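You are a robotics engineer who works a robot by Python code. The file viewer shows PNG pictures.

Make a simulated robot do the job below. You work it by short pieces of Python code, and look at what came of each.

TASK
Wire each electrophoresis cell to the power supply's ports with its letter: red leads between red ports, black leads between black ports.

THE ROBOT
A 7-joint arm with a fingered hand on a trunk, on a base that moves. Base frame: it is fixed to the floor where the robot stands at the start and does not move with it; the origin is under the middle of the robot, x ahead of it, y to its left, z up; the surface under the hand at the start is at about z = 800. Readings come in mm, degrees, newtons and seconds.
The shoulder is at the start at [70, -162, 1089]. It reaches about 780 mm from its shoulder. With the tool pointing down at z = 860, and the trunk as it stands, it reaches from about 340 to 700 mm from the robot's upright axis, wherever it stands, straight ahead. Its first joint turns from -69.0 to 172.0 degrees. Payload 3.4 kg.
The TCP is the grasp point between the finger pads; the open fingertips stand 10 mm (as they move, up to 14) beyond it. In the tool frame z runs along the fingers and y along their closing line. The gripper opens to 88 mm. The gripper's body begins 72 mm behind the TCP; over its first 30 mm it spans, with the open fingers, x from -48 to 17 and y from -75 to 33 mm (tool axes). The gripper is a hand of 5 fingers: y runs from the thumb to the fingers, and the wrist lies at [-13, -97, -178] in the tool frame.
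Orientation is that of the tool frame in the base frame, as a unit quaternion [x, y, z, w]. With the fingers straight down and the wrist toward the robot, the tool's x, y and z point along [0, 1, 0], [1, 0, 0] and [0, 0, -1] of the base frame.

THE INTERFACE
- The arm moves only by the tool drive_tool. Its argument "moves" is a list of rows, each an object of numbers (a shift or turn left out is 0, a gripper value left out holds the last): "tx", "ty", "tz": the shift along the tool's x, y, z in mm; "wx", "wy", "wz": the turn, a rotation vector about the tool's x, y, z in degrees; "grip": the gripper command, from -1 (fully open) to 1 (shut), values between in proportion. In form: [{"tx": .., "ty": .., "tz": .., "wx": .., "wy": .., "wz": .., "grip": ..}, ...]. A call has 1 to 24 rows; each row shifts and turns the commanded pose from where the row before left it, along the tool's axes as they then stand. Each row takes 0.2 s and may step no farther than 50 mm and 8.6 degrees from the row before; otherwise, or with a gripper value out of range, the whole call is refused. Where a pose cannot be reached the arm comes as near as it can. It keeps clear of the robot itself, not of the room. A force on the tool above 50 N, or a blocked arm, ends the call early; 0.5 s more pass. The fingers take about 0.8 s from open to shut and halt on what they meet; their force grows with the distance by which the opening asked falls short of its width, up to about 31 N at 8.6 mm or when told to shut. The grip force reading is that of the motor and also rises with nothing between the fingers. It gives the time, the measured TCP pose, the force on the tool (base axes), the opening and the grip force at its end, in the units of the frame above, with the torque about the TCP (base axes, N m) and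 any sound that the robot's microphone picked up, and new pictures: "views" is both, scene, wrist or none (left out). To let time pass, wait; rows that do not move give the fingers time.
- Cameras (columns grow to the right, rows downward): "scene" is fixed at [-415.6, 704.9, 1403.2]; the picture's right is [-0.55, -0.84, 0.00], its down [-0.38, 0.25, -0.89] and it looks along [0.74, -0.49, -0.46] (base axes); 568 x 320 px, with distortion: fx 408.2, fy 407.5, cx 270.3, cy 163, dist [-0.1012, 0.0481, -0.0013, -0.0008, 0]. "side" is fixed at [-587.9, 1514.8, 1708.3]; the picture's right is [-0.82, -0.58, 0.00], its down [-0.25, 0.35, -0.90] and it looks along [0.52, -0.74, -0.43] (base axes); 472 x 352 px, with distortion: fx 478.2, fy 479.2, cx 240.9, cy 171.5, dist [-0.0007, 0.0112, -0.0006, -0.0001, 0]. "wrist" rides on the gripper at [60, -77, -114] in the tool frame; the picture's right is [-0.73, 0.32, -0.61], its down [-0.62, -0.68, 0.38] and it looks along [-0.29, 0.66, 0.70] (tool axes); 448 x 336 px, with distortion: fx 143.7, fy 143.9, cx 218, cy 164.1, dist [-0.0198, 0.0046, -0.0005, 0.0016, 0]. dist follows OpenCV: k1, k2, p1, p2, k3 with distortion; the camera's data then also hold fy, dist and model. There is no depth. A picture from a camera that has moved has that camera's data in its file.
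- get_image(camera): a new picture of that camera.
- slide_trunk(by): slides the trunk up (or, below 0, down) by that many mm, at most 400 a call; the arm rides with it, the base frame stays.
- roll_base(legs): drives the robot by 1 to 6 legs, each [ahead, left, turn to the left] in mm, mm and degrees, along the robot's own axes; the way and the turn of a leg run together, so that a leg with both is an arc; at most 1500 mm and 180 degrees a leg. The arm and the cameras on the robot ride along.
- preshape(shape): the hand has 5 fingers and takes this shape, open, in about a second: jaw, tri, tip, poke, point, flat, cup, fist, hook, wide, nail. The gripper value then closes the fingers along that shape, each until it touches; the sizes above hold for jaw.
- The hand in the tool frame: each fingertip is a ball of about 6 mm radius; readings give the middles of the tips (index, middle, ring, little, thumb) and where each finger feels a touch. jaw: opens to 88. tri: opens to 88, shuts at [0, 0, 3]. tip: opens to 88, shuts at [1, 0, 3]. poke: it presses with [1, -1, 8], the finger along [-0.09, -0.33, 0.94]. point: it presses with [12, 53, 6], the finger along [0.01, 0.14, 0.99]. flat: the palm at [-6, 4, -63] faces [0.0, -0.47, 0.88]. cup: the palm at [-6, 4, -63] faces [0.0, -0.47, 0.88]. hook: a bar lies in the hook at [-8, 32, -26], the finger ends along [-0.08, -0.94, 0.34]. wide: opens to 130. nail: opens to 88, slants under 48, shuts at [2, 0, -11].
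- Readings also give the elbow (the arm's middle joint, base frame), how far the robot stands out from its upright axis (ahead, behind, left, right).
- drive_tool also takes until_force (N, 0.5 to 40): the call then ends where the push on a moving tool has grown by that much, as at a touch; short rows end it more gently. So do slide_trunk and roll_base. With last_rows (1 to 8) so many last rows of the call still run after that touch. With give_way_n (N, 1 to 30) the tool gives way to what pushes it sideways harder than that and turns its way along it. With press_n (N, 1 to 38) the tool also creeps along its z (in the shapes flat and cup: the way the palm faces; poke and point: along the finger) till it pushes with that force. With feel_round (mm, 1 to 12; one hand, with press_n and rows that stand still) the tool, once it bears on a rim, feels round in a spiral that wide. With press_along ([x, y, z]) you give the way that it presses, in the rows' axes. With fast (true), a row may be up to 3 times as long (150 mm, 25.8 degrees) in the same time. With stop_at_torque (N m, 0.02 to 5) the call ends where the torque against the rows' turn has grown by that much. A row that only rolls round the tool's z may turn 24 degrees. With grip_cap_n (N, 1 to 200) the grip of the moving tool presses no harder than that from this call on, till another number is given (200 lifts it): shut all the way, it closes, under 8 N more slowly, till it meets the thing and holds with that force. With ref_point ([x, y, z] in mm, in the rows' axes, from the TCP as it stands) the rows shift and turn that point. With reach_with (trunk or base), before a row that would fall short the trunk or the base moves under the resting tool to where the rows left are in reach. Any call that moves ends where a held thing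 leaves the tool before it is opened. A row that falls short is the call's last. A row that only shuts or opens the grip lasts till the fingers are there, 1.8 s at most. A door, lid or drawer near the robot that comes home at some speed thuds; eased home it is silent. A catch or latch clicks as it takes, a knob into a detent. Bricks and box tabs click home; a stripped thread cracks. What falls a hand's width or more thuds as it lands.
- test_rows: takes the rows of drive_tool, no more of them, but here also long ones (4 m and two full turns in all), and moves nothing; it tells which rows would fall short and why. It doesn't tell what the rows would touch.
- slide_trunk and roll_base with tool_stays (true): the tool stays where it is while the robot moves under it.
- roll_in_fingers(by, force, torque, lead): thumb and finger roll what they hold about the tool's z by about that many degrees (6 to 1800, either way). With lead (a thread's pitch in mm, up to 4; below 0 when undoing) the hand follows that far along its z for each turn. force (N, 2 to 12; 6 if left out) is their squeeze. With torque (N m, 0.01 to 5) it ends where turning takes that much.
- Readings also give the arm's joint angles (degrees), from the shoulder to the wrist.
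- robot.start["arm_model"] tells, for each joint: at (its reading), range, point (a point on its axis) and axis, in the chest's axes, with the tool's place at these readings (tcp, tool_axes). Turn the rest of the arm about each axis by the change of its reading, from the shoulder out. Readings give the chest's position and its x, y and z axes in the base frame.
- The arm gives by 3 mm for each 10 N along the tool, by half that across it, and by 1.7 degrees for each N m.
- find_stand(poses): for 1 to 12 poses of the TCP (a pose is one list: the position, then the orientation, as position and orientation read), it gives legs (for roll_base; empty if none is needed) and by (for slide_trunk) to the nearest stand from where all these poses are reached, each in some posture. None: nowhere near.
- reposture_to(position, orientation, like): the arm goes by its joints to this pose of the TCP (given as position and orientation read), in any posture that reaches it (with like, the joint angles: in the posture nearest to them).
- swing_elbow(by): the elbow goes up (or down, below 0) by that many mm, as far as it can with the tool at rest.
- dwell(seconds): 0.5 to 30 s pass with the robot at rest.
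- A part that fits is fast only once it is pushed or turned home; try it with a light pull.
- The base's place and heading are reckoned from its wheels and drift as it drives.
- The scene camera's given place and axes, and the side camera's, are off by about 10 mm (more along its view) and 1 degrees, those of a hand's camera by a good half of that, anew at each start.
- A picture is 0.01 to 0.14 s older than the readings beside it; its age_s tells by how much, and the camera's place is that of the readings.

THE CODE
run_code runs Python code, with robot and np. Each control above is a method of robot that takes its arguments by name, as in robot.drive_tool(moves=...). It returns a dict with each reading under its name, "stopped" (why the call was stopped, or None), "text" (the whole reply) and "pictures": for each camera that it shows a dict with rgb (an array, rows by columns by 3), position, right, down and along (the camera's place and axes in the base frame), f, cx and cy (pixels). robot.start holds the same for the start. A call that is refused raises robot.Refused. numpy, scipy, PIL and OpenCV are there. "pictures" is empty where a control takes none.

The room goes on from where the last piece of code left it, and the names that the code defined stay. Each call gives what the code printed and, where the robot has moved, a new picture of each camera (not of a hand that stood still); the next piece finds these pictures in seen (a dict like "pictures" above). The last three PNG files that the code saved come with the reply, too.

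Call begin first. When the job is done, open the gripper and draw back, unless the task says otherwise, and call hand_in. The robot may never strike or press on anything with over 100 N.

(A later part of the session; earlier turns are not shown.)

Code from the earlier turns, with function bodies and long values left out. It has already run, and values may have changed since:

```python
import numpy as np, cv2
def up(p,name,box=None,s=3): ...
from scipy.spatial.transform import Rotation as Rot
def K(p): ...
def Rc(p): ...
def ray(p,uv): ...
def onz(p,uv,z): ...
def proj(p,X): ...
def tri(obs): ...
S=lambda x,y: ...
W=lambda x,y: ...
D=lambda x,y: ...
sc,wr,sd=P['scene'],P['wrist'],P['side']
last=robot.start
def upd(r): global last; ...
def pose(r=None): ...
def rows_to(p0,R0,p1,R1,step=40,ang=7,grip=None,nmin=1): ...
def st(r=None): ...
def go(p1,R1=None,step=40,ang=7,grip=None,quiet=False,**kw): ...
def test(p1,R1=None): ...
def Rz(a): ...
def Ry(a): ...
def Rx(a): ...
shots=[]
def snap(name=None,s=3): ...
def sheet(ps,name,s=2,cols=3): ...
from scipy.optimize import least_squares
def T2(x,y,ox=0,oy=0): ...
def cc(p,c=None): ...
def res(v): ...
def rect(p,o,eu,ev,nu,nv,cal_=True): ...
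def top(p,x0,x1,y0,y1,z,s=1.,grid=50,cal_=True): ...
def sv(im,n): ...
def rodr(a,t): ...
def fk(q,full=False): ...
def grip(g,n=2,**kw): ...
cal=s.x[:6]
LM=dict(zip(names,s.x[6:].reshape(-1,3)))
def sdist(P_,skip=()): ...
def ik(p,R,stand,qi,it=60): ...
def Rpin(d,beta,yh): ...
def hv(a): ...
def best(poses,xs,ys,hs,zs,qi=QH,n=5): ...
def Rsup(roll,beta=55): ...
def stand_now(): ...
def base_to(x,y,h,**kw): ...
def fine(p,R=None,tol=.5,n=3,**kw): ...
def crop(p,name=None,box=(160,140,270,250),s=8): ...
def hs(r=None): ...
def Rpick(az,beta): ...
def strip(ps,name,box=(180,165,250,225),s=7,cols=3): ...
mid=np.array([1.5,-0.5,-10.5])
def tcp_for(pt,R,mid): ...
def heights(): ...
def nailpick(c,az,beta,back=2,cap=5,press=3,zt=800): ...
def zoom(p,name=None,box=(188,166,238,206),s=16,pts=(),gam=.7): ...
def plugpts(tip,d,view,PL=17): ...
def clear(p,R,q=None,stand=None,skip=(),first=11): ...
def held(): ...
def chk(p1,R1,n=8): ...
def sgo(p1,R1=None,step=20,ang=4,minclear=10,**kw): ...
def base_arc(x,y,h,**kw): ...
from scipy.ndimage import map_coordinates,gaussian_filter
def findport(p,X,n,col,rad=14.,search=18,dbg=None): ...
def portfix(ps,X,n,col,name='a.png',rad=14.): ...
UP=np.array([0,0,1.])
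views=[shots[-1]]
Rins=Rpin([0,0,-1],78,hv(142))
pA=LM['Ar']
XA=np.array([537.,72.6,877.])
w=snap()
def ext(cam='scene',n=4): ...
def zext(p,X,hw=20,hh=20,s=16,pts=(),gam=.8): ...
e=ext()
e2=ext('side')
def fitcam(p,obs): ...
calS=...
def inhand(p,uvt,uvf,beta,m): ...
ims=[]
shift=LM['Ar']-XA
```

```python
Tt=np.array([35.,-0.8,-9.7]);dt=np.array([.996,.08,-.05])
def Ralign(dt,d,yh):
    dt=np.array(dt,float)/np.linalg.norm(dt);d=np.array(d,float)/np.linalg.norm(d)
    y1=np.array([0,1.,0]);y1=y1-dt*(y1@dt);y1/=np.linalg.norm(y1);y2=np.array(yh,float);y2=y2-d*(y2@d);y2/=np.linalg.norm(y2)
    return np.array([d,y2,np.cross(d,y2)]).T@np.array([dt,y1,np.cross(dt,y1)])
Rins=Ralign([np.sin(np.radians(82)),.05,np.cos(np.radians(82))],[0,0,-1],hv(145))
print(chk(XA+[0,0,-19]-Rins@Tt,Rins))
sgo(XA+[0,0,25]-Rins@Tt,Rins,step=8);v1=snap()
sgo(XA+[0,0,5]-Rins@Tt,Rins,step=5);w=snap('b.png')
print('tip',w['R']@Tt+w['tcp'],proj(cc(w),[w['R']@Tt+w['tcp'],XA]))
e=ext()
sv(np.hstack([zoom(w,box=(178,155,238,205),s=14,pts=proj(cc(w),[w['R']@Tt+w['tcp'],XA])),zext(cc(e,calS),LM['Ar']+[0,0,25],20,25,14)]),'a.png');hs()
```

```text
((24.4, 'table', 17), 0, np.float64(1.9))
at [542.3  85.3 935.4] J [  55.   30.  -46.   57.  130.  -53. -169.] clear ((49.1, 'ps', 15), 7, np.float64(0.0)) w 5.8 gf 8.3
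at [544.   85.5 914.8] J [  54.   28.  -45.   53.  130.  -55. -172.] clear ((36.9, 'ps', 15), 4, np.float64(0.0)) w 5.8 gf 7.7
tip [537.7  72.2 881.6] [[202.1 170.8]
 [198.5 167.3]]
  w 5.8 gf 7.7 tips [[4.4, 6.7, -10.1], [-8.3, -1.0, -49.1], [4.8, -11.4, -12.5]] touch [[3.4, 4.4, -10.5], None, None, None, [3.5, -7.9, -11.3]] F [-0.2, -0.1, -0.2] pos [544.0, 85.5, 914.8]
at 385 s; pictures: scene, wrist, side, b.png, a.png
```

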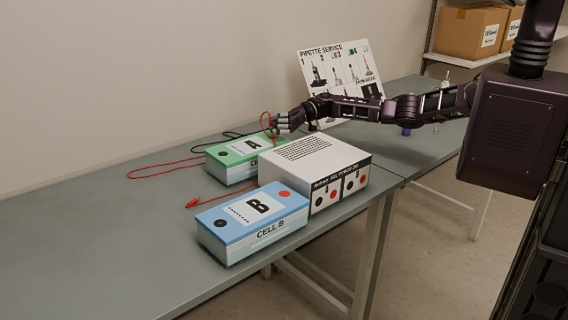

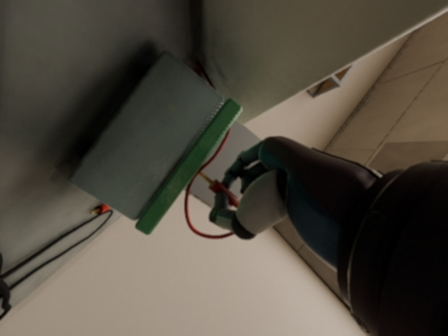

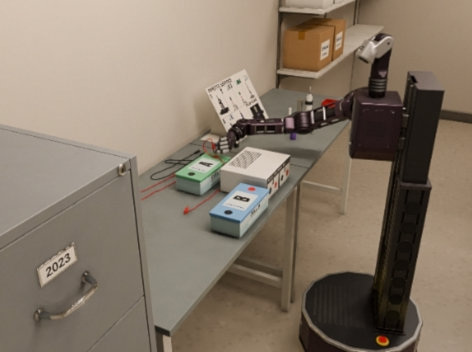

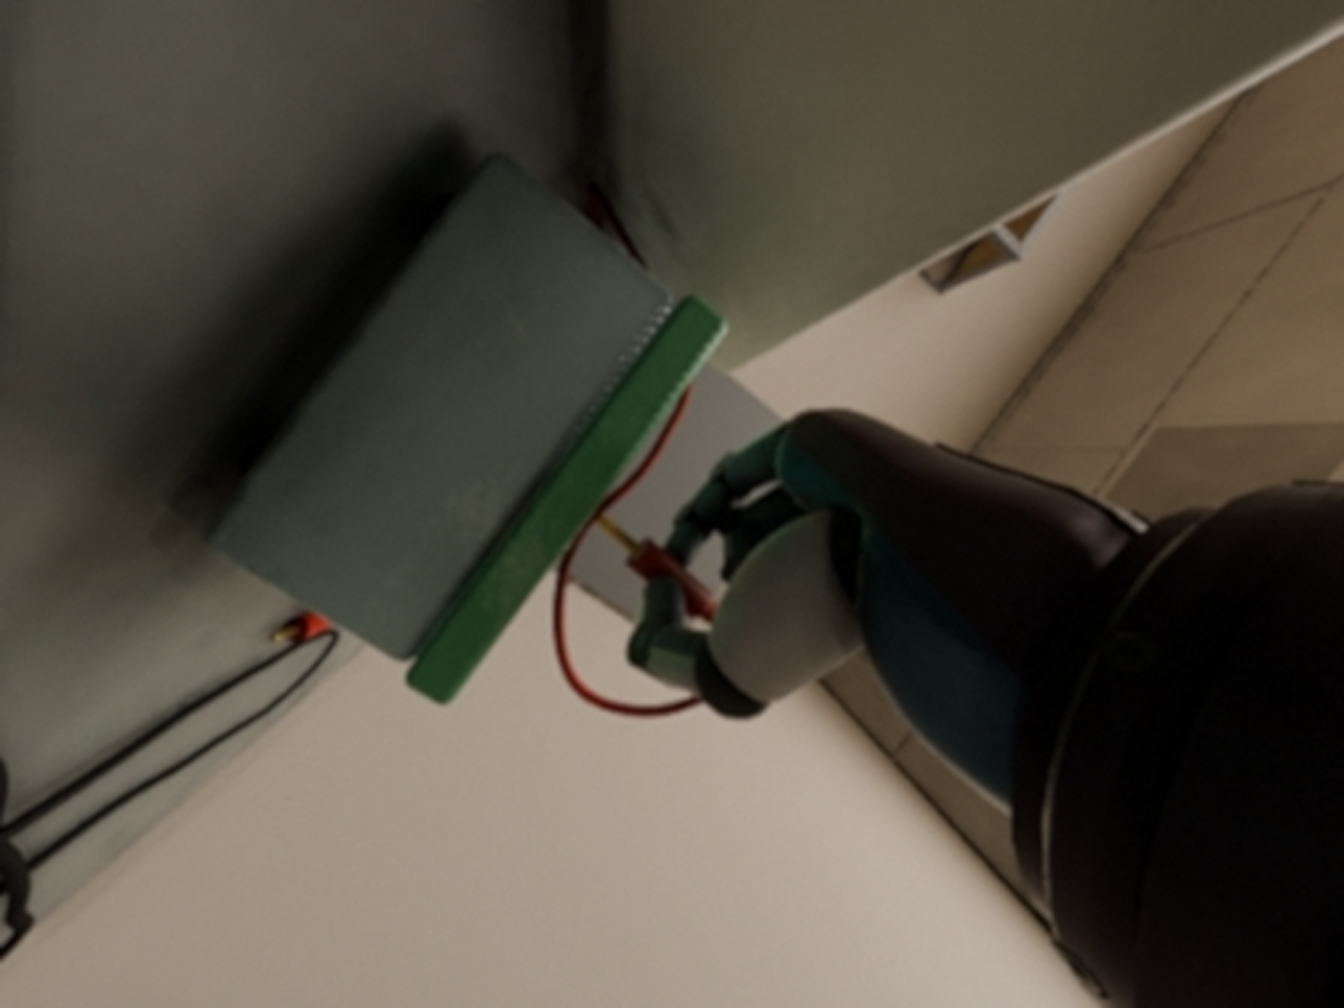

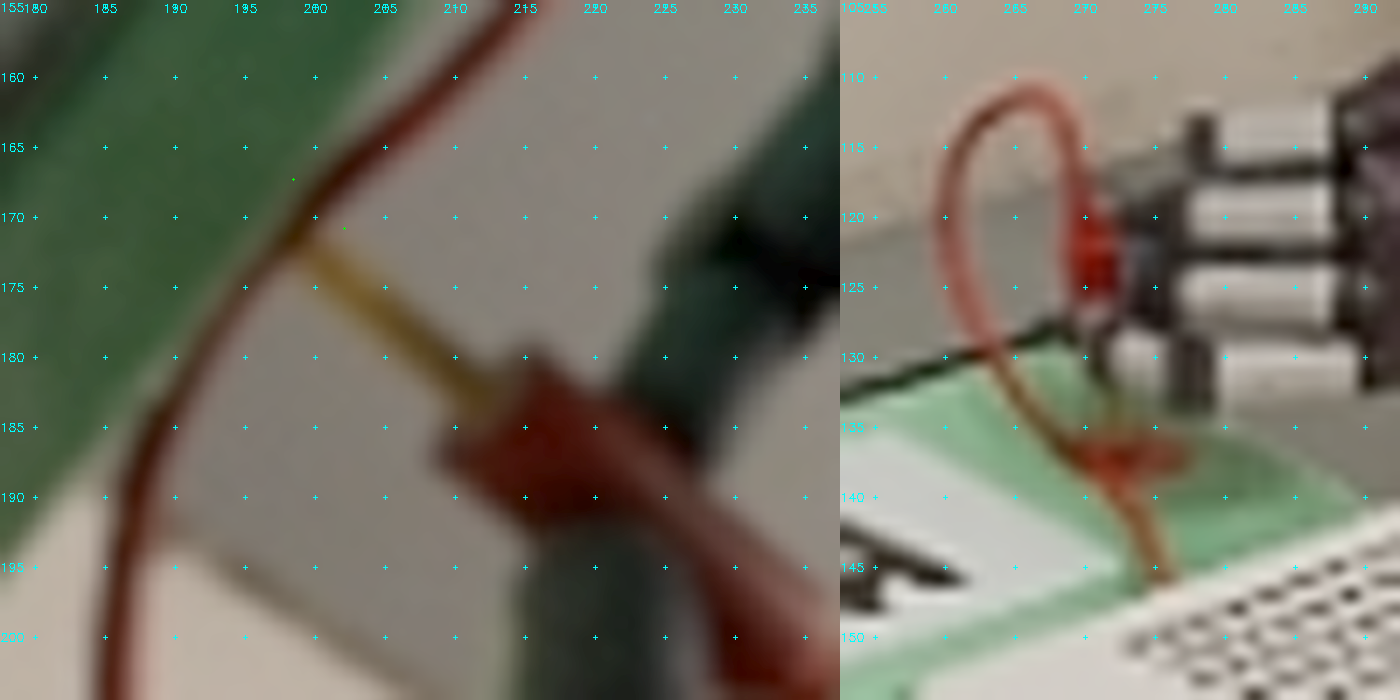

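```python
# fixed nominal camera mount in the tool frame
mp=np.array([s_['R'].T@(s_['position']-s_['tcp']) for s_ in shots]);print(np.median(mp,0),mp.std(0))
CP=np.median(mp,0);CR=Rot.from_matrix([s_['R'].T@Rc(s_).T for s_ in shots]).mean().as_matrix()
def snap(name=None,s=3,settle=True,n=1):
    if settle: upd(robot.dwell(seconds=.5))
    ps=[robot.get_image(camera='wrist')['pictures']['wrist'] for i in range(n)];p=dict(ps[-1])
    if n>1:p['rgb']=np.mean([x['rgb'] for x in ps],0).round().astype(np.uint8)
    U,_,V=np.linalg.svd(Rc(p).T@CR.T);p['R']=U@V;p['tcp']=p['position']-p['R']@CP;p['base']=last['robot x, y, heading']
    shots.append(p)
    if name: up(p,name,None,s)
    return p
print([ (s_['R'].T@(s_['position']-s_['tcp'])-CP).round(1).tolist() for s_ in shots[-6:]])
sgo(pose()[0]+[0,0,45],step=10)
upd(robot.slide_trunk(by=-75,tool_stays=True));st()
print(chk(XA+[0,0,-19]-Rins@Tt,Rins),ik(XA+[0,0,-19]-Rins@Tt,Rins,stand_now(),last['joint angles'],9))
sgo(XA+[0,0,90]-Rins@Tt,Rins,step=10);v1=snap()
sgo(XA+[0,0,55]-Rins@Tt,Rins,step=10);w=snap()
X=portfix([v1,w],XA,UP,'r','b.png')
zoom(w,'a.png',box=(193,163,243,213),s=14);hs()
```

```text
[  60.5  -77.5 -112.6] [0.9 0.9 0.9]
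[[-2.0, 1.0, -1.8], [-0.7, 1.1, -1.1], [-0.0, 0.9, -0.5], [0.1, 1.2, -0.6], [0.2, 1.3, 0.0], [0.9, -0.0, 0.8]]
at [544.3  86.5 958.7] J [  56.   30.  -45.   60.  128.  -53. -164.] clear ((41.0, 'ps', 15), 2, np.float64(0.0)) w 5.4 gf 8.2
pos [544.3  86.3 959.1] F [-0.3 -0.7 -0.3] w 5.4 gf 8.5 J [  64.   34.  -48.   66.  127.  -52. -153.] stop None
((24.4, 'table', 17), 12, np.float64(0.0)) (array([  56.3,   31.7,  -45.4,   61.2,  128.4,  -52.4, -163.5]), np.float64(5.344827980060832e-13), np.float64(8.484948052975454))
at [ 543.4   86.  1000.1] J [  68.   34.  -48.   67.  125.  -52. -147.] clear ((71.8, 'ps', 15), 20, np.float64(0.0)) w 5.4 gf 8.6
at [545.   86.  965.9] J [  63.   34.  -46.   67.  124.  -51. -152.] clear ((71.7, 'ps', 15), 22, np.float64(0.0)) w 5.8 gf 8.0
  on plane [535.6  72.8 877. ] r 14.0 n 90 res 0.06
  on plane [536.8  70.5 877. ] r 13.8 n 90 res 0.06
  triangulated [536.1  75.5 875.4] [0.6 0.6]
  w 5.8 gf 7.7 tips [[4.4, 6.7, -10.1], [-8.3, -1.0, -49.1], [3.9, -12.4, -12.1]] touch [[4.3, 3.4, -9.6], None, None, None, [3.9, -8.2, -10.1]] F [-0.03, 0.04, 0.01] pos [544.9, 86.1, 965.8]
at 392 s; pictures: scene, wrist, side, b.png, a.png
```

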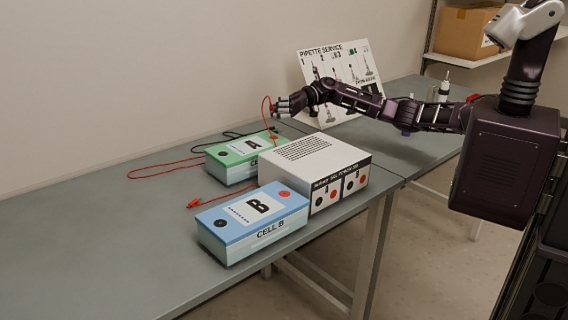

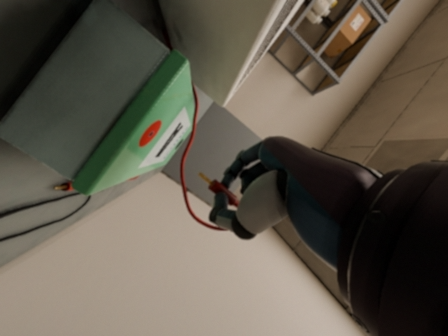

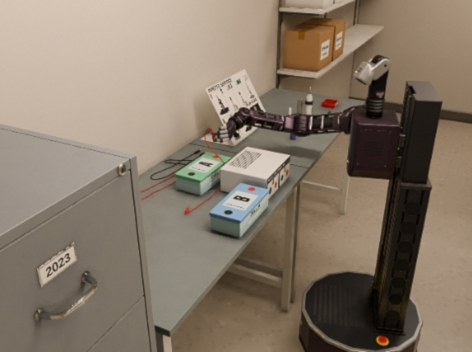

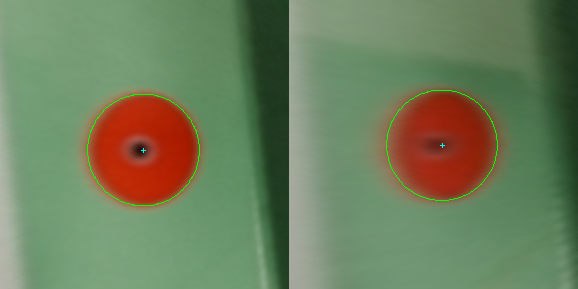

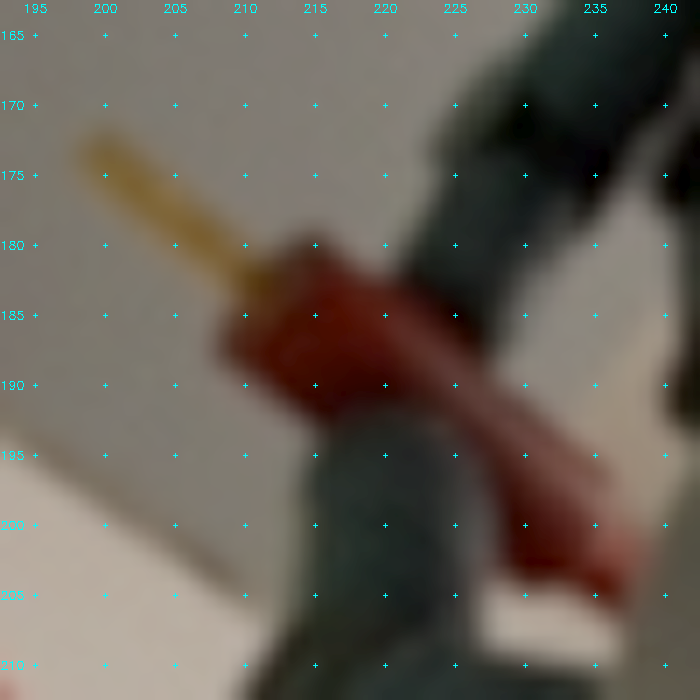

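```python
print('pose diff',w['tcp']-pose()[0],v1['tcp'])
for be in (86,90,94):
    T_,d,inf=inhand(w,(198.6,172.3),(211.8,184.0),be,(3.8,-2,-10.2));print(be,T_,d.round(3).tolist(),inf)
Tt,dt,_=inhand(w,(198.6,172.3),(211.8,184.0),90,(3.8,-2,-10.2))
XA=np.array([536.5,73.8,876.])
def tipnow():
    p,R=pose();return p+R@Tt
def tipto(X,R,n=2,step=5,tol=.4):
    for i in range(n):
        go(np.array(X)-R@Tt,R,step=step,quiet=True);upd(robot.dwell(seconds=.5))
        if np.linalg.norm(tipnow()-X)<tol:break
    print('tip err',tipnow()-X)
tipto(XA+[0,0,6],Rins)
w=snap();print(w['tcp']+w['R']@Tt-XA);st()
def push(dvec,dist,step=.7,f=2.5,**kw):
    R=pose()[1];t=R.T@np.array(dvec,float)*step;n=int(np.ceil(dist/step))
    for i in range(0,n,24):
        r=upd(robot.drive_tool(moves=[dict(tx=float(t[0]),ty=float(t[1]),tz=float(t[2]))]*min(24,n-i),until_force=f,**kw))
        if r['stopped']:break
    return r
r=push([0,0,-1],11,.6,2);print(r['text']);print('tip',tipnow()-XA)
w2=snap();e=ext()
sv(np.hstack([zoom(w,box=(193,163,243,213),s=11),zoom(w2,box=(193,163,243,213),s=11),zext(cc(e,calS),LM['Ar']+[0,0,25],20,25,11)]),'a.png')
```

```text
pose diff [-1.6 -0.8 -1.2] [542.4  86.8 999.6]
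86 [35.  -0.9 -5.9] [0.99, 0.126, 0.069] {'yaw': 7.2, 'pin': 17.0, 'front': 14.3, 'off': -3.5}
90 [35.6 -2.4 -8.1] [0.997, 0.075, 0.0] {'yaw': 4.3, 'pin': 17.1, 'front': 14.6, 'off': -3.5}
94 [ 36.3  -4.1 -10.4] [0.997, 0.023, -0.07] {'yaw': 1.3, 'pin': 17.3, 'front': 15.1, 'off': -3.5}
tip err [ 0.2  0.9 -1.1]
[0.  1.4 5.8]
pos [540.8  87.7 914.8] F [-0.7 -0.3 -0.7] w 5.6 gf 8.1 J [  59.   32.  -46.   64.  126.  -52. -158.] stop None
clock: 399.8
position: [541.1, 88.2, 910.9]
orientation: [-0.364, 0.662, 0.286, 0.59]
force: [0.0, -0.1, 1.6]
wrist_torque: [-0.01, -0.01, 0.01]
width: 4.8
gripper_force: 9.8
shape: nail
fingertips: [[6.3, 7.2, -9.6], [-8.3, -1.0, -49.1], [-22.7, -3.9, -55.0], [-31.5, -4.4, -59.3], [3.8, -11.4, -11.0]]
touch: [[6.0, 3.3, -7.7], -, -, -, [4.4, -7.1, -8.5]]
joint angles: [58.1, 31.7, -45.3, 63.4, 125.8, -51.9, -159.1]
elbow: [309.6, -270.8, 933.7]
joints allow a turn about the tool's z of: [150.0, -230.0]
trunk travel left (down, up): [-544.0, 396.0]
robot x, y, heading: [-98.8, -121.4, 25.1]
stands out: [683.0, 261.0, 261.0, 381.0]
chest position: [-100.3, -123.4, 1057.7]
chest axes: [[0.9076, 0.4197, -0.0008], [-0.4197, 0.9076, 0.0013], [0.0013, -0.0009, 1.0]]
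stopped in row 13: the force on the tool changed by as much as was asked; the commanded pose now lies on the row's line, as far along as the tool got
tip [0.5 1.3 1. ]
at 400 s; pictures: scene, wrist, side, a.png
```

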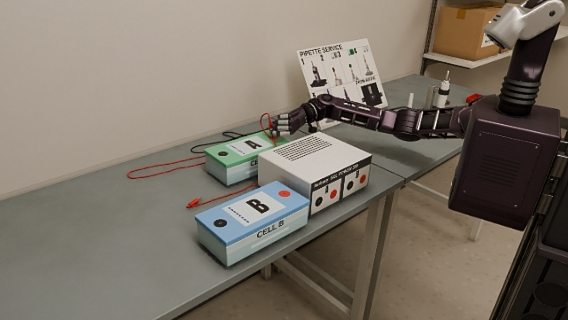

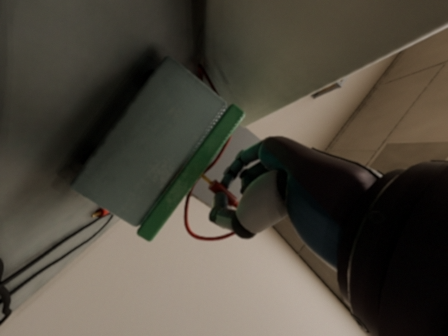

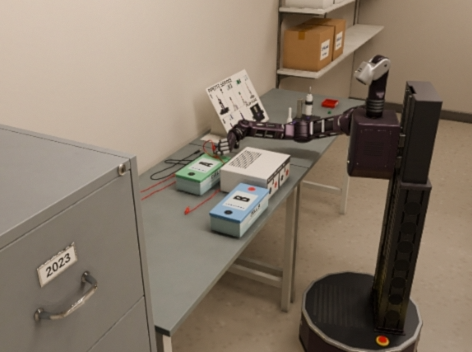

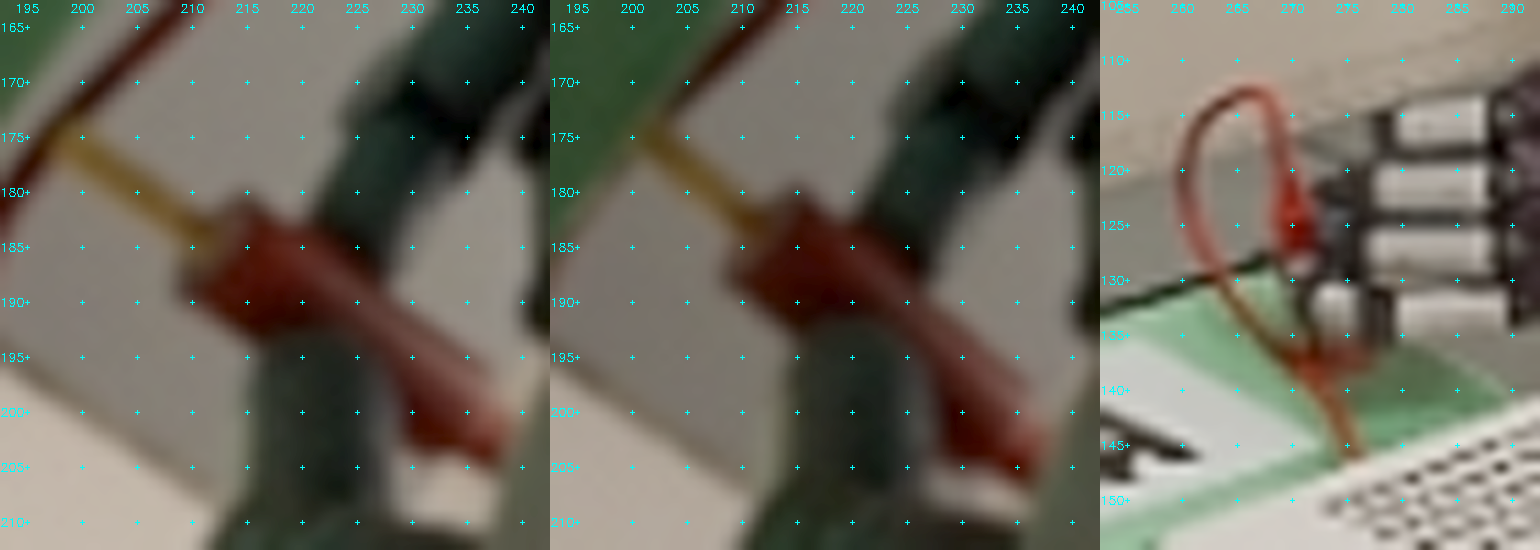

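```python
def pressw(dvec,f,n=5,**kw):
    R=pose()[1];return upd(robot.drive_tool(moves=[{}]*n,press_n=f,press_along=[float(x) for x in R.T@np.array(dvec,float)],**kw))
ims=[]
for f in (3,4.5):
    pressw([0,0,-1],f,4);hs();print('tip',tipnow()-XA);ims.append(zoom(snap(settle=False),box=(193,163,243,213),s=11))
e=ext()
sv(np.hstack(ims+[zext(cc(e,calS),LM['Ar']+[0,0,25],20,25,11)]),'a.png')
```

```text
w 4.4 gf 18.2 tips [[3.6, 6.9, -9.9], [-8.3, -1.0, -49.1], [3.4, -11.1, -11.4]] touch [[1.8, 3.0, -7.9], None, None, None, [1.6, -8.5, -8.4]] F [-0.15, -0.24, 2.22] pos [541.0, 86.6, 909.7] 
tip [ 0.5 -0.3 -0.2]
  w 4.4 gf 18.0 tips [[3.6, 6.9, -9.9], [-8.3, -1.0, -49.1], [3.6, -10.8, -12.6]] touch [[2.1, 4.4, -8.0], None, None, None, [2.1, -7.5, -8.5]] F [0.09, 0.05, 3.67] pos [540.9, 86.9, 909.9] 
tip [ 0.4 -0.  -0. ]
at 403 s; pictures: scene, wrist, side, a.png
```

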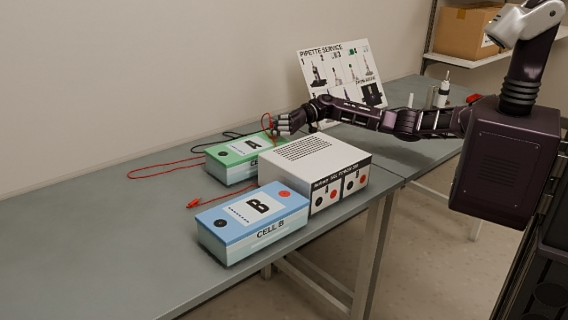

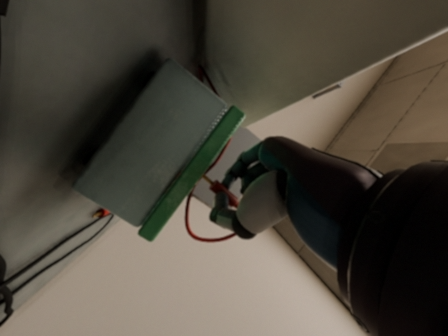

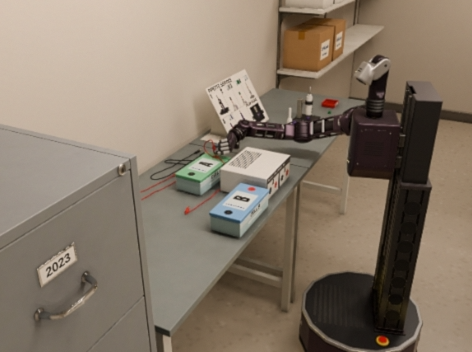

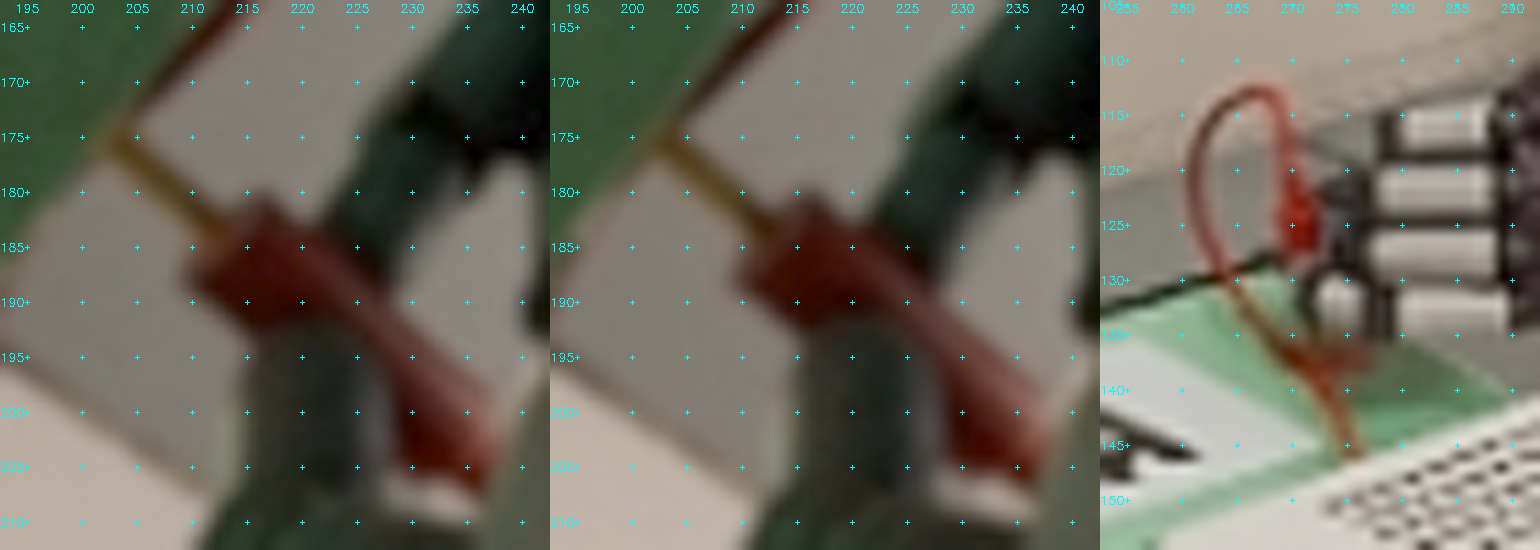

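```python
go(pose()[0]+[0,0,6],step=2,quiet=True);grip(1,2,grip_cap_n=14);hs()
CPt=CP+CR@cal[:3]
def tilted(R,nrm,ang,Tt_):
    los=R@(Tt_-CPt);ax=np.cross(los,-np.array(nrm,float));ax/=np.linalg.norm(ax)
    return Rot.from_rotvec(ax*np.radians(ang)).as_matrix()@R
Rt=tilted(Rins,UP,22,Tt);los=Rt@(Tt-CPt);los/=np.linalg.norm(los);print('los',los.round(2).tolist(),'pin',(Rt@dt).round(2).tolist())
sgo(XA-los*14+[0,0,2]-Rt@Tt,Rt,step=4,ang=2)
w=snap('b.png',n=3);hs()
e=ext()
sv(np.hstack([zoom(w,box=(178,150,238,205),s=14,pts=proj(cc(w),[XA+[0,0,1]])),zext(cc(e,calS),LM['Ar']+[0,0,25],20,27,14)[:770] if 0 else np.zeros((770,2,3),np.uint8)]),'a.png')
```

```text
w 4.7 gf 5.9 tips [[3.6, 6.9, -9.9], [-8.3, -1.0, -49.1], [3.2, -10.6, -11.1]] touch [[2.4, 4.6, -8.8], None, None, None, [1.8, -7.7, -9.8]] F [0.21, -0.19, 0.21] pos [540.9, 87.1, 914.0] 
los [-0.0, 0.96, -0.29] pin [-0.1, -0.46, -0.88]
at [541.4  85.9 908.8] J [  71.   33.  -59.   64.  110.  -58. -138.] clear ((37.3, 'ps', 15), 17, np.float64(0.0)) w 4.9 gf 6.0
  w 4.9 gf 6.4 tips [[3.6, 6.9, -9.9], [-8.3, -1.0, -49.1], [2.1, -10.9, -11.5]] touch [[3.4, 3.8, -9.3], None, None, None, [2.0, -7.2, -9.6]] F [0.91, -0.45, -0.29] pos [541.4, 85.8, 909.0]
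at 407 s; pictures: scene, wrist, side, b.png, a.png
```

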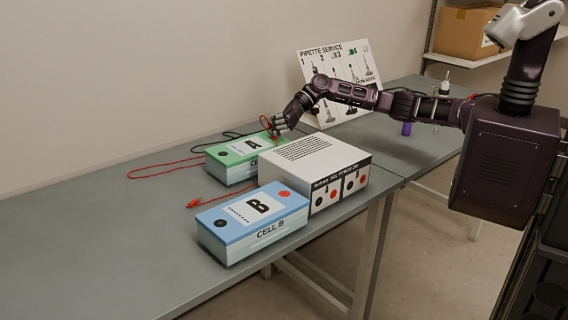

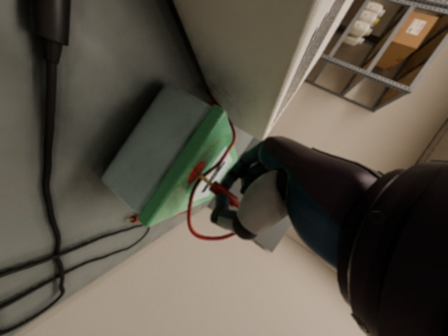

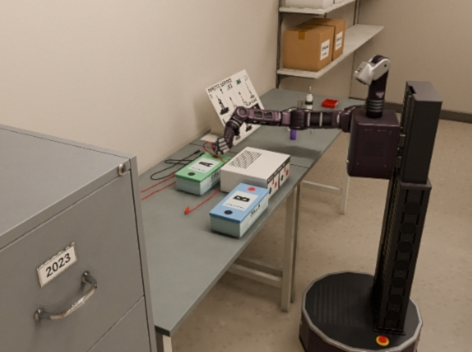

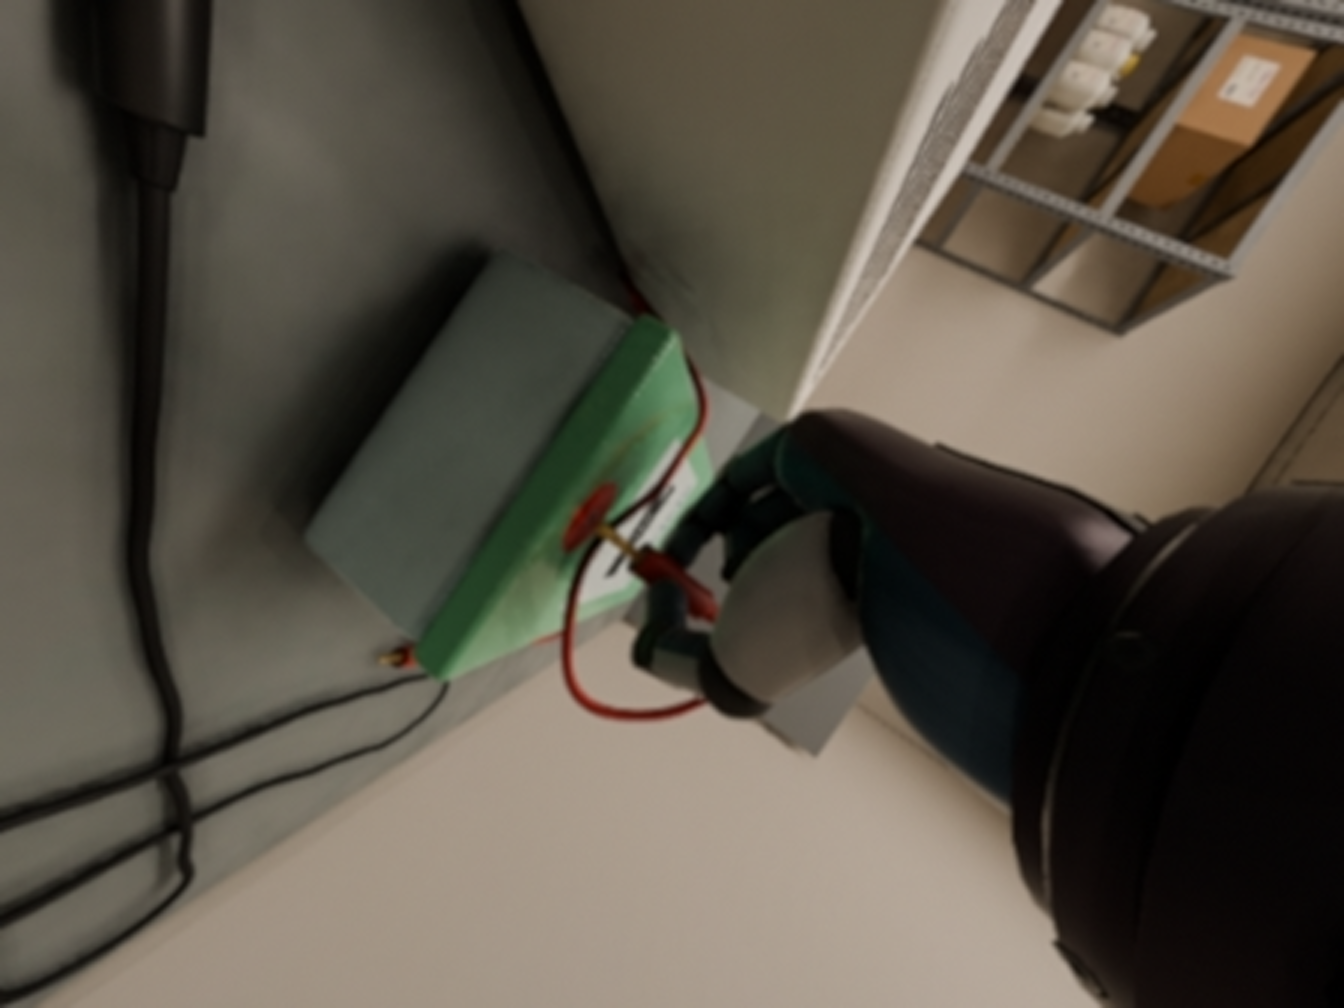

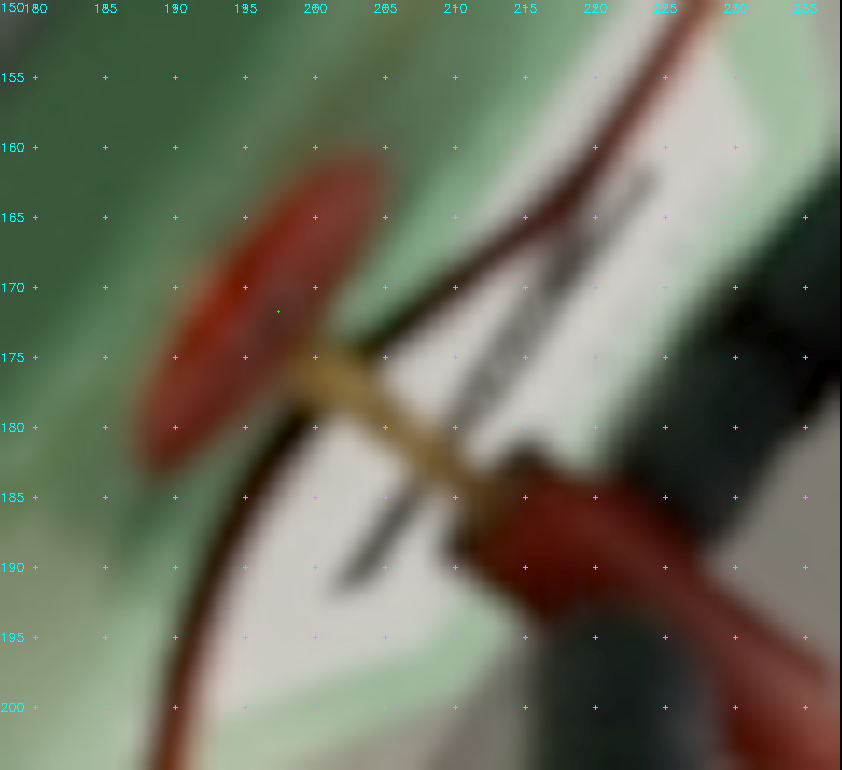

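```python
pin0=np.array([2.6,-2.,-9.8])
Tt,dt,inf=inhand(w,(198.2,174.3),(212.0,185.3),90,pin0);print(Tt,inf)
sgo(XA+[0,-2.5,6]-Rins@Tt,Rins,step=3,ang=2)
w=snap();print(tipnow()-XA,w['tcp']+w['R']@Tt-XA)
r=push([0,0,-1],11,.6,1.5);print(r['stopped'],'tip',tipnow()-XA);hs()
w2=snap();e=ext()
sv(np.hstack([zoom(w,box=(193,163,243,213),s=11),zoom(w2,box=(193,163,243,213),s=11),zext(cc(e,calS),LM['Ar']+[0,0,25],20,25,11)]),'a.png')
```

```text
[34.9 -4.3 -7.8] {'yaw': 0.9, 'pin': 17.2, 'front': 15.1, 'off': -3.4}
at [539.7  83.2 914. ] J [  58.   33.  -45.   66.  125.  -51. -158.] clear ((33.5, 'ps', 15), 15, np.float64(0.0)) w 4.9 gf 6.5
[ 0.7 -4.2  4.8] [-2.4 -3.2  6.2]
stopped in row 19: the force on the tool changed by as much as was asked; the commanded pose now lies on the row's line, as far along as the tool got tip [ 0.3 -2.5 -5.4]
  w 4.9 gf 6.6 tips [[3.6, 6.9, -9.9], [-8.3, -1.0, -49.1], [2.1, -10.9, -11.5]] touch [[1.9, 3.7, -8.0], None, None, None, [2.2, -7.4, -9.4]] F [1.1, -0.8, 0.6] pos [539.3, 85.0, 903.8]
at 415 s; pictures: scene, wrist, side, a.png
```

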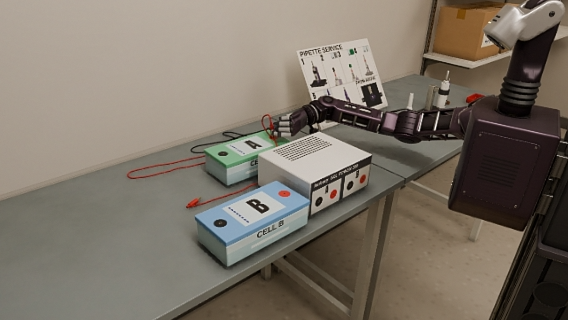

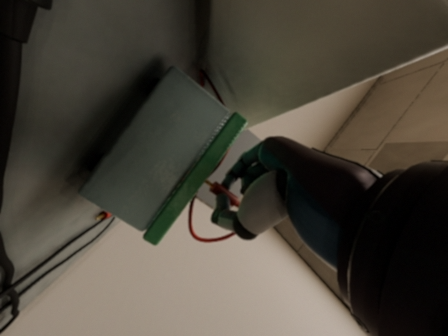

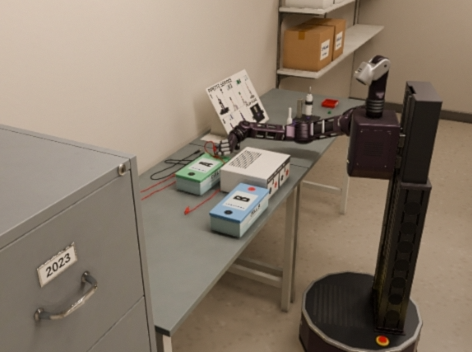

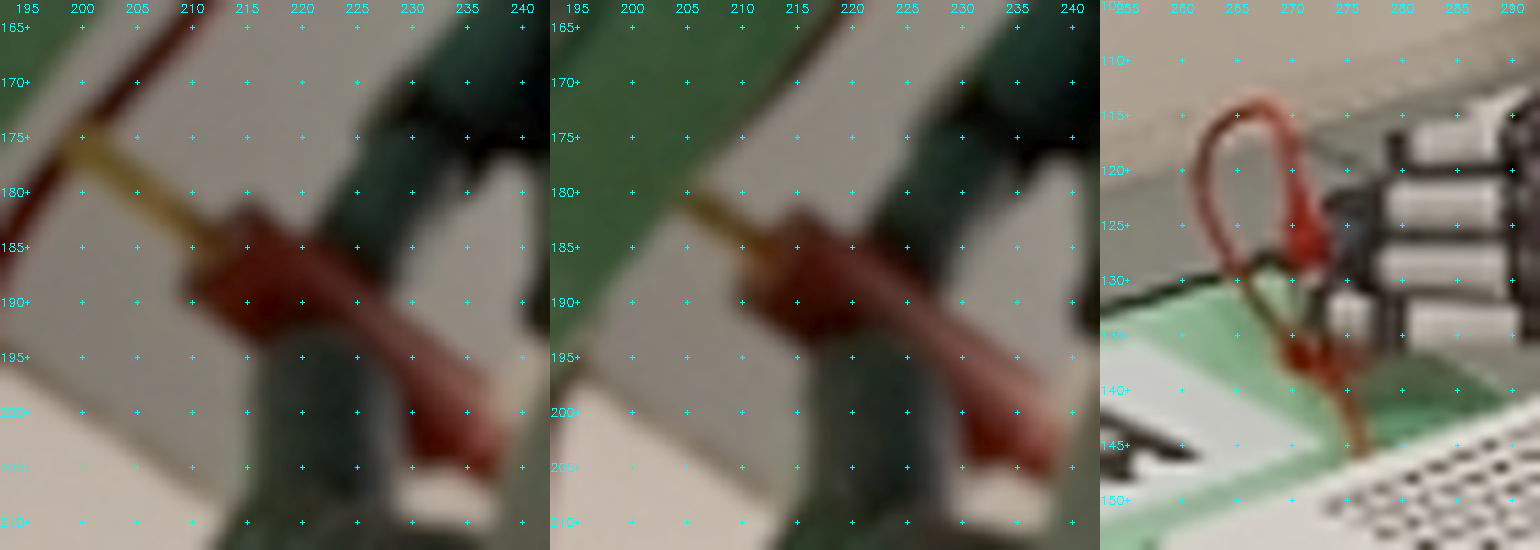

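```python
p,R=pose();pw=p+R@np.array([2.6,-4,-8]);print('pinch rel',pw-XA)
off=(XA-pw)*[1,1,0];off*=min(1,4/np.linalg.norm(off))
go(p+off*.8,step=1,quiet=True);hs()
for i in range(2):
    r=push([0,0,-1],7,.6,4);print(r['stopped'],'tip',tipnow()-XA);hs()
    if r['stopped']:break
print(r['text'][-300:])
w2=snap();e=ext()
sv(np.hstack([zoom(w2,box=(193,163,243,213),s=11),zext(cc(e,calS),LM['Ar']+[0,0,25],20,25,11)]),'a.png')
```

```text
pinch rel [ 1.4  2.1 26.5]
  w 4.9 gf 6.3 tips [[3.6, 6.9, -9.9], [-8.3, -1.0, -49.1], [1.7, -11.7, -11.1]] touch [[2.3, 3.5, -7.4], None, None, None, [1.9, -7.0, -9.1]] F [-0.3, -0.4, 0.0] pos [538.6, 82.5, 905.0] 
stopped in row 7: the force on the tool changed by as much as was asked; the commanded pose now lies on the row's line, as far along as the tool got tip [-0.9 -5.2 -5.5]
  w 4.8 gf 13.7 tips [[3.3, 7.1, -11.1], [-8.3, -1.0, -49.1], [2.1, -11.1, -12.2]] touch [[2.0, 3.2, -7.9], None, None, None, [2.0, -8.5, -8.9]] F [0.5, -0.2, 0.3] pos [538.1, 82.3, 903.7] 
 261.0, 261.0, 384.0]
chest position: [-99.9, -123.2, 1057.3]
chest axes: [[0.9077, 0.4196, -0.001], [-0.4196, 0.9077, 0.0018], [0.0016, -0.0012, 1.0]]
stopped in row 7: the force on the tool changed by as much as was asked; the commanded pose now lies on the row's line, as far along as the tool got
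at 419 s; pictures: scene, wrist, side, a.png
```

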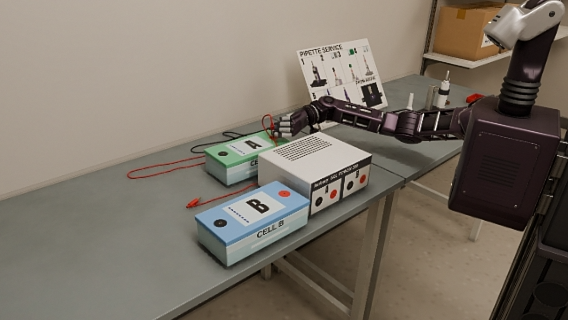

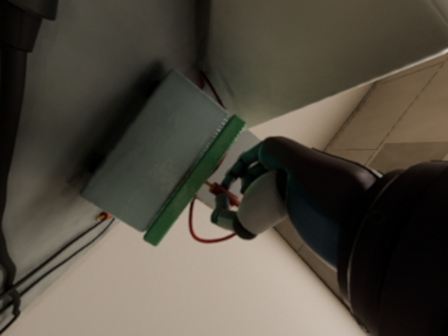

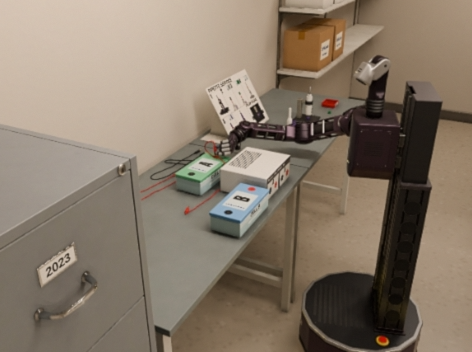

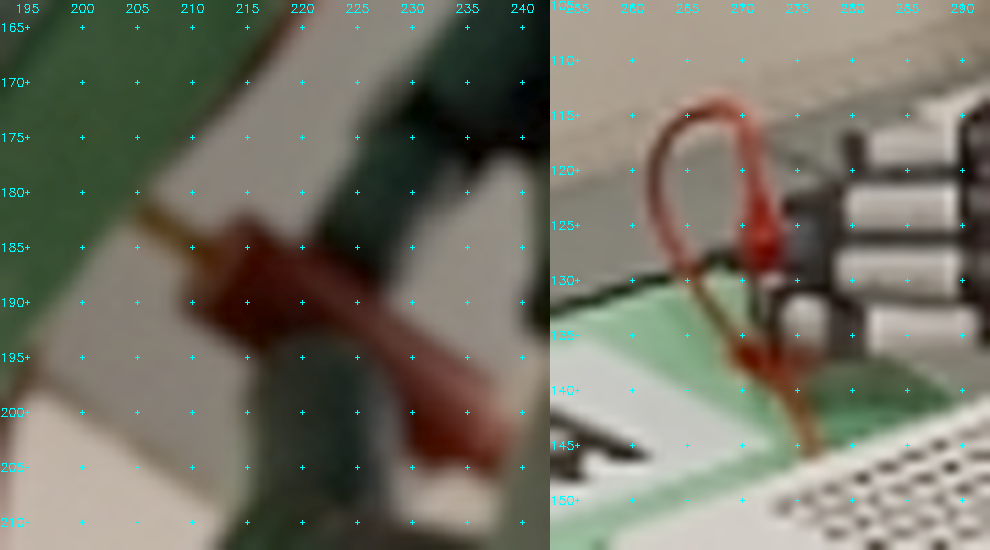

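```python
grip(1,1,grip_cap_n=18)
ims=[]
for f in (6,9,12):
    r=pressw([0,0,-1],f,5);hs();print(f,'tip',tipnow()-XA,r['stopped'],r['text'].split('\n')[-1][:150]);ims.append(zoom(snap(settle=False),box=(193,163,243,213),s=10))
    if not held() or (tipnow()-XA)[2]<-16.5: break
sv(np.hstack(ims),'a.png')
```

```text
w 3.9 gf 18.3 tips [[3.0, 6.7, -10.0], [-8.3, -1.0, -49.1], [1.8, -11.3, -11.1]] touch [[1.1, 4.2, -7.1], None, None, None, [-0.5, -7.1, -7.2]] F [-0.02, -0.45, 3.48] pos [537.5, 82.0, 902.4] 
6 tip [-1.4 -5.5 -6.9] None chest axes: [[0.9077, 0.4196, -0.0004], [-0.4196, 0.9077, 0.0017], [0.0011, -0.0014, 1.0]]
  w 3.7 gf 17.4 tips [[3.0, 6.7, -10.0], [-8.3, -1.0, -49.1], [1.8, -11.3, -11.1]] touch [[0.3, 4.4, -7.0], None, None, None, [1.6, -6.6, -7.2]] F [0.12, -0.09, 6.78] pos [536.7, 83.7, 901.7] 
9 tip [-2.2 -3.6 -7.6] None chest axes: [[0.9077, 0.4197, 0.0002], [-0.4197, 0.9077, 0.0015], [0.0004, -0.0014, 1.0]]
  w 3.9 gf 18.6 tips [[3.0, 6.7, -10.0], [-8.3, -1.0, -49.1], [1.4, -11.6, -11.1]] touch [[0.9, 3.5, -8.5], None, None, None, [0.1, -7.3, -7.8]] F [0.02, -0.32, 10.06] pos [537.0, 82.5, 898.8] 
12 tip [ -1.9  -4.8 -10.5] None chest axes: [[0.9077, 0.4196, 0.0008], [-0.4196, 0.9077, 0.0015], [-0.0001, -0.0017, 1.0]]
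at 423 s; pictures: scene, wrist, side, a.png
```

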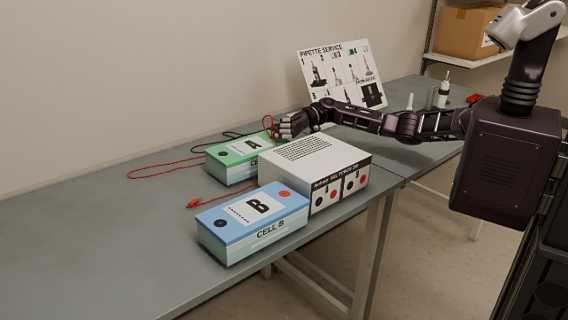

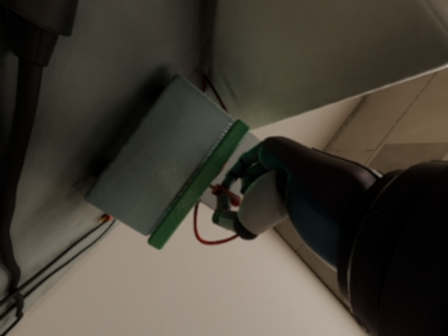

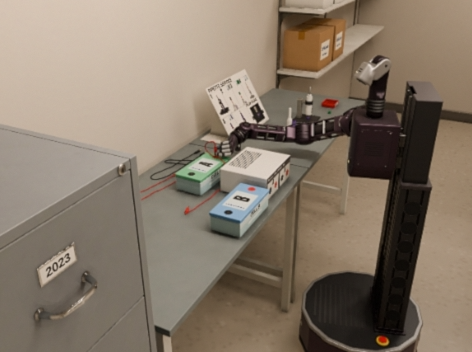

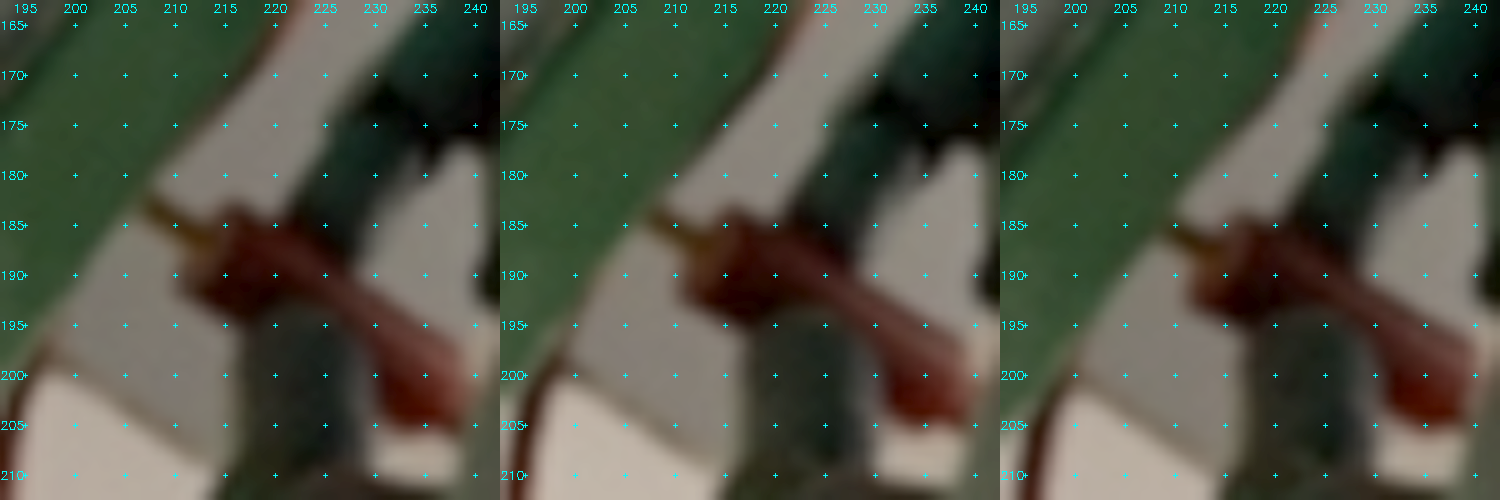

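```python
ims=[]
def extra(r): return [l for l in r['text'].split('\n') if not any(l.startswith(k) for k in ('clock','position','orientation','force','mean force','wrist_t','width','gripper_f','shape','fingertips','touch','joint','elbow','trunk','robot x','stands','chest'))]
for f in (14,14,16):
    r=pressw([0,0,-1],f,5);hs();print(f,'tip',tipnow()-XA,extra(r));ims.append(zoom(snap(settle=False),box=(193,163,243,213),s=10))
    if not held(): break
sv(np.hstack(ims),'a.png')
```

```text
w 4.5 gf 17.8 tips [[2.3, 6.1, -8.5], [-8.3, -1.0, -49.1], [1.6, -10.3, -11.6]] touch [[0.9, 2.4, -7.9], None, None, None, [1.7, -8.7, -8.1]] F [1.22, -1.63, 11.8] pos [536.7, 81.6, 898.4] 
14 tip [ -2.1  -5.7 -10.9] []
  w 4.4 gf 17.7 tips [[2.7, 5.6, -11.5], [-8.1, -2.0, -48.7], [3.6, -11.4, -10.8]] touch [[2.4, 4.0, -8.3], None, None, None, [2.3, -7.4, -7.8]] F [1.63, -2.65, 11.79] pos [539.0, 80.4, 895.2] 
14 tip [  0.1  -7.  -14.1] []
  w 3.9 gf 18.2 tips [[2.7, 5.6, -11.5], [-8.1, -2.0, -48.7], [2.8, -12.2, -10.9]] touch [[2.3, 3.2, -8.0], None, None, None, [2.3, -8.4, -9.0]] F [2.22, -5.06, 11.67] pos [537.6, 80.4, 890.1] 
16 tip [ -1.3  -6.9 -19.3] []
at 428 s; pictures: scene, wrist, side, a.png
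```

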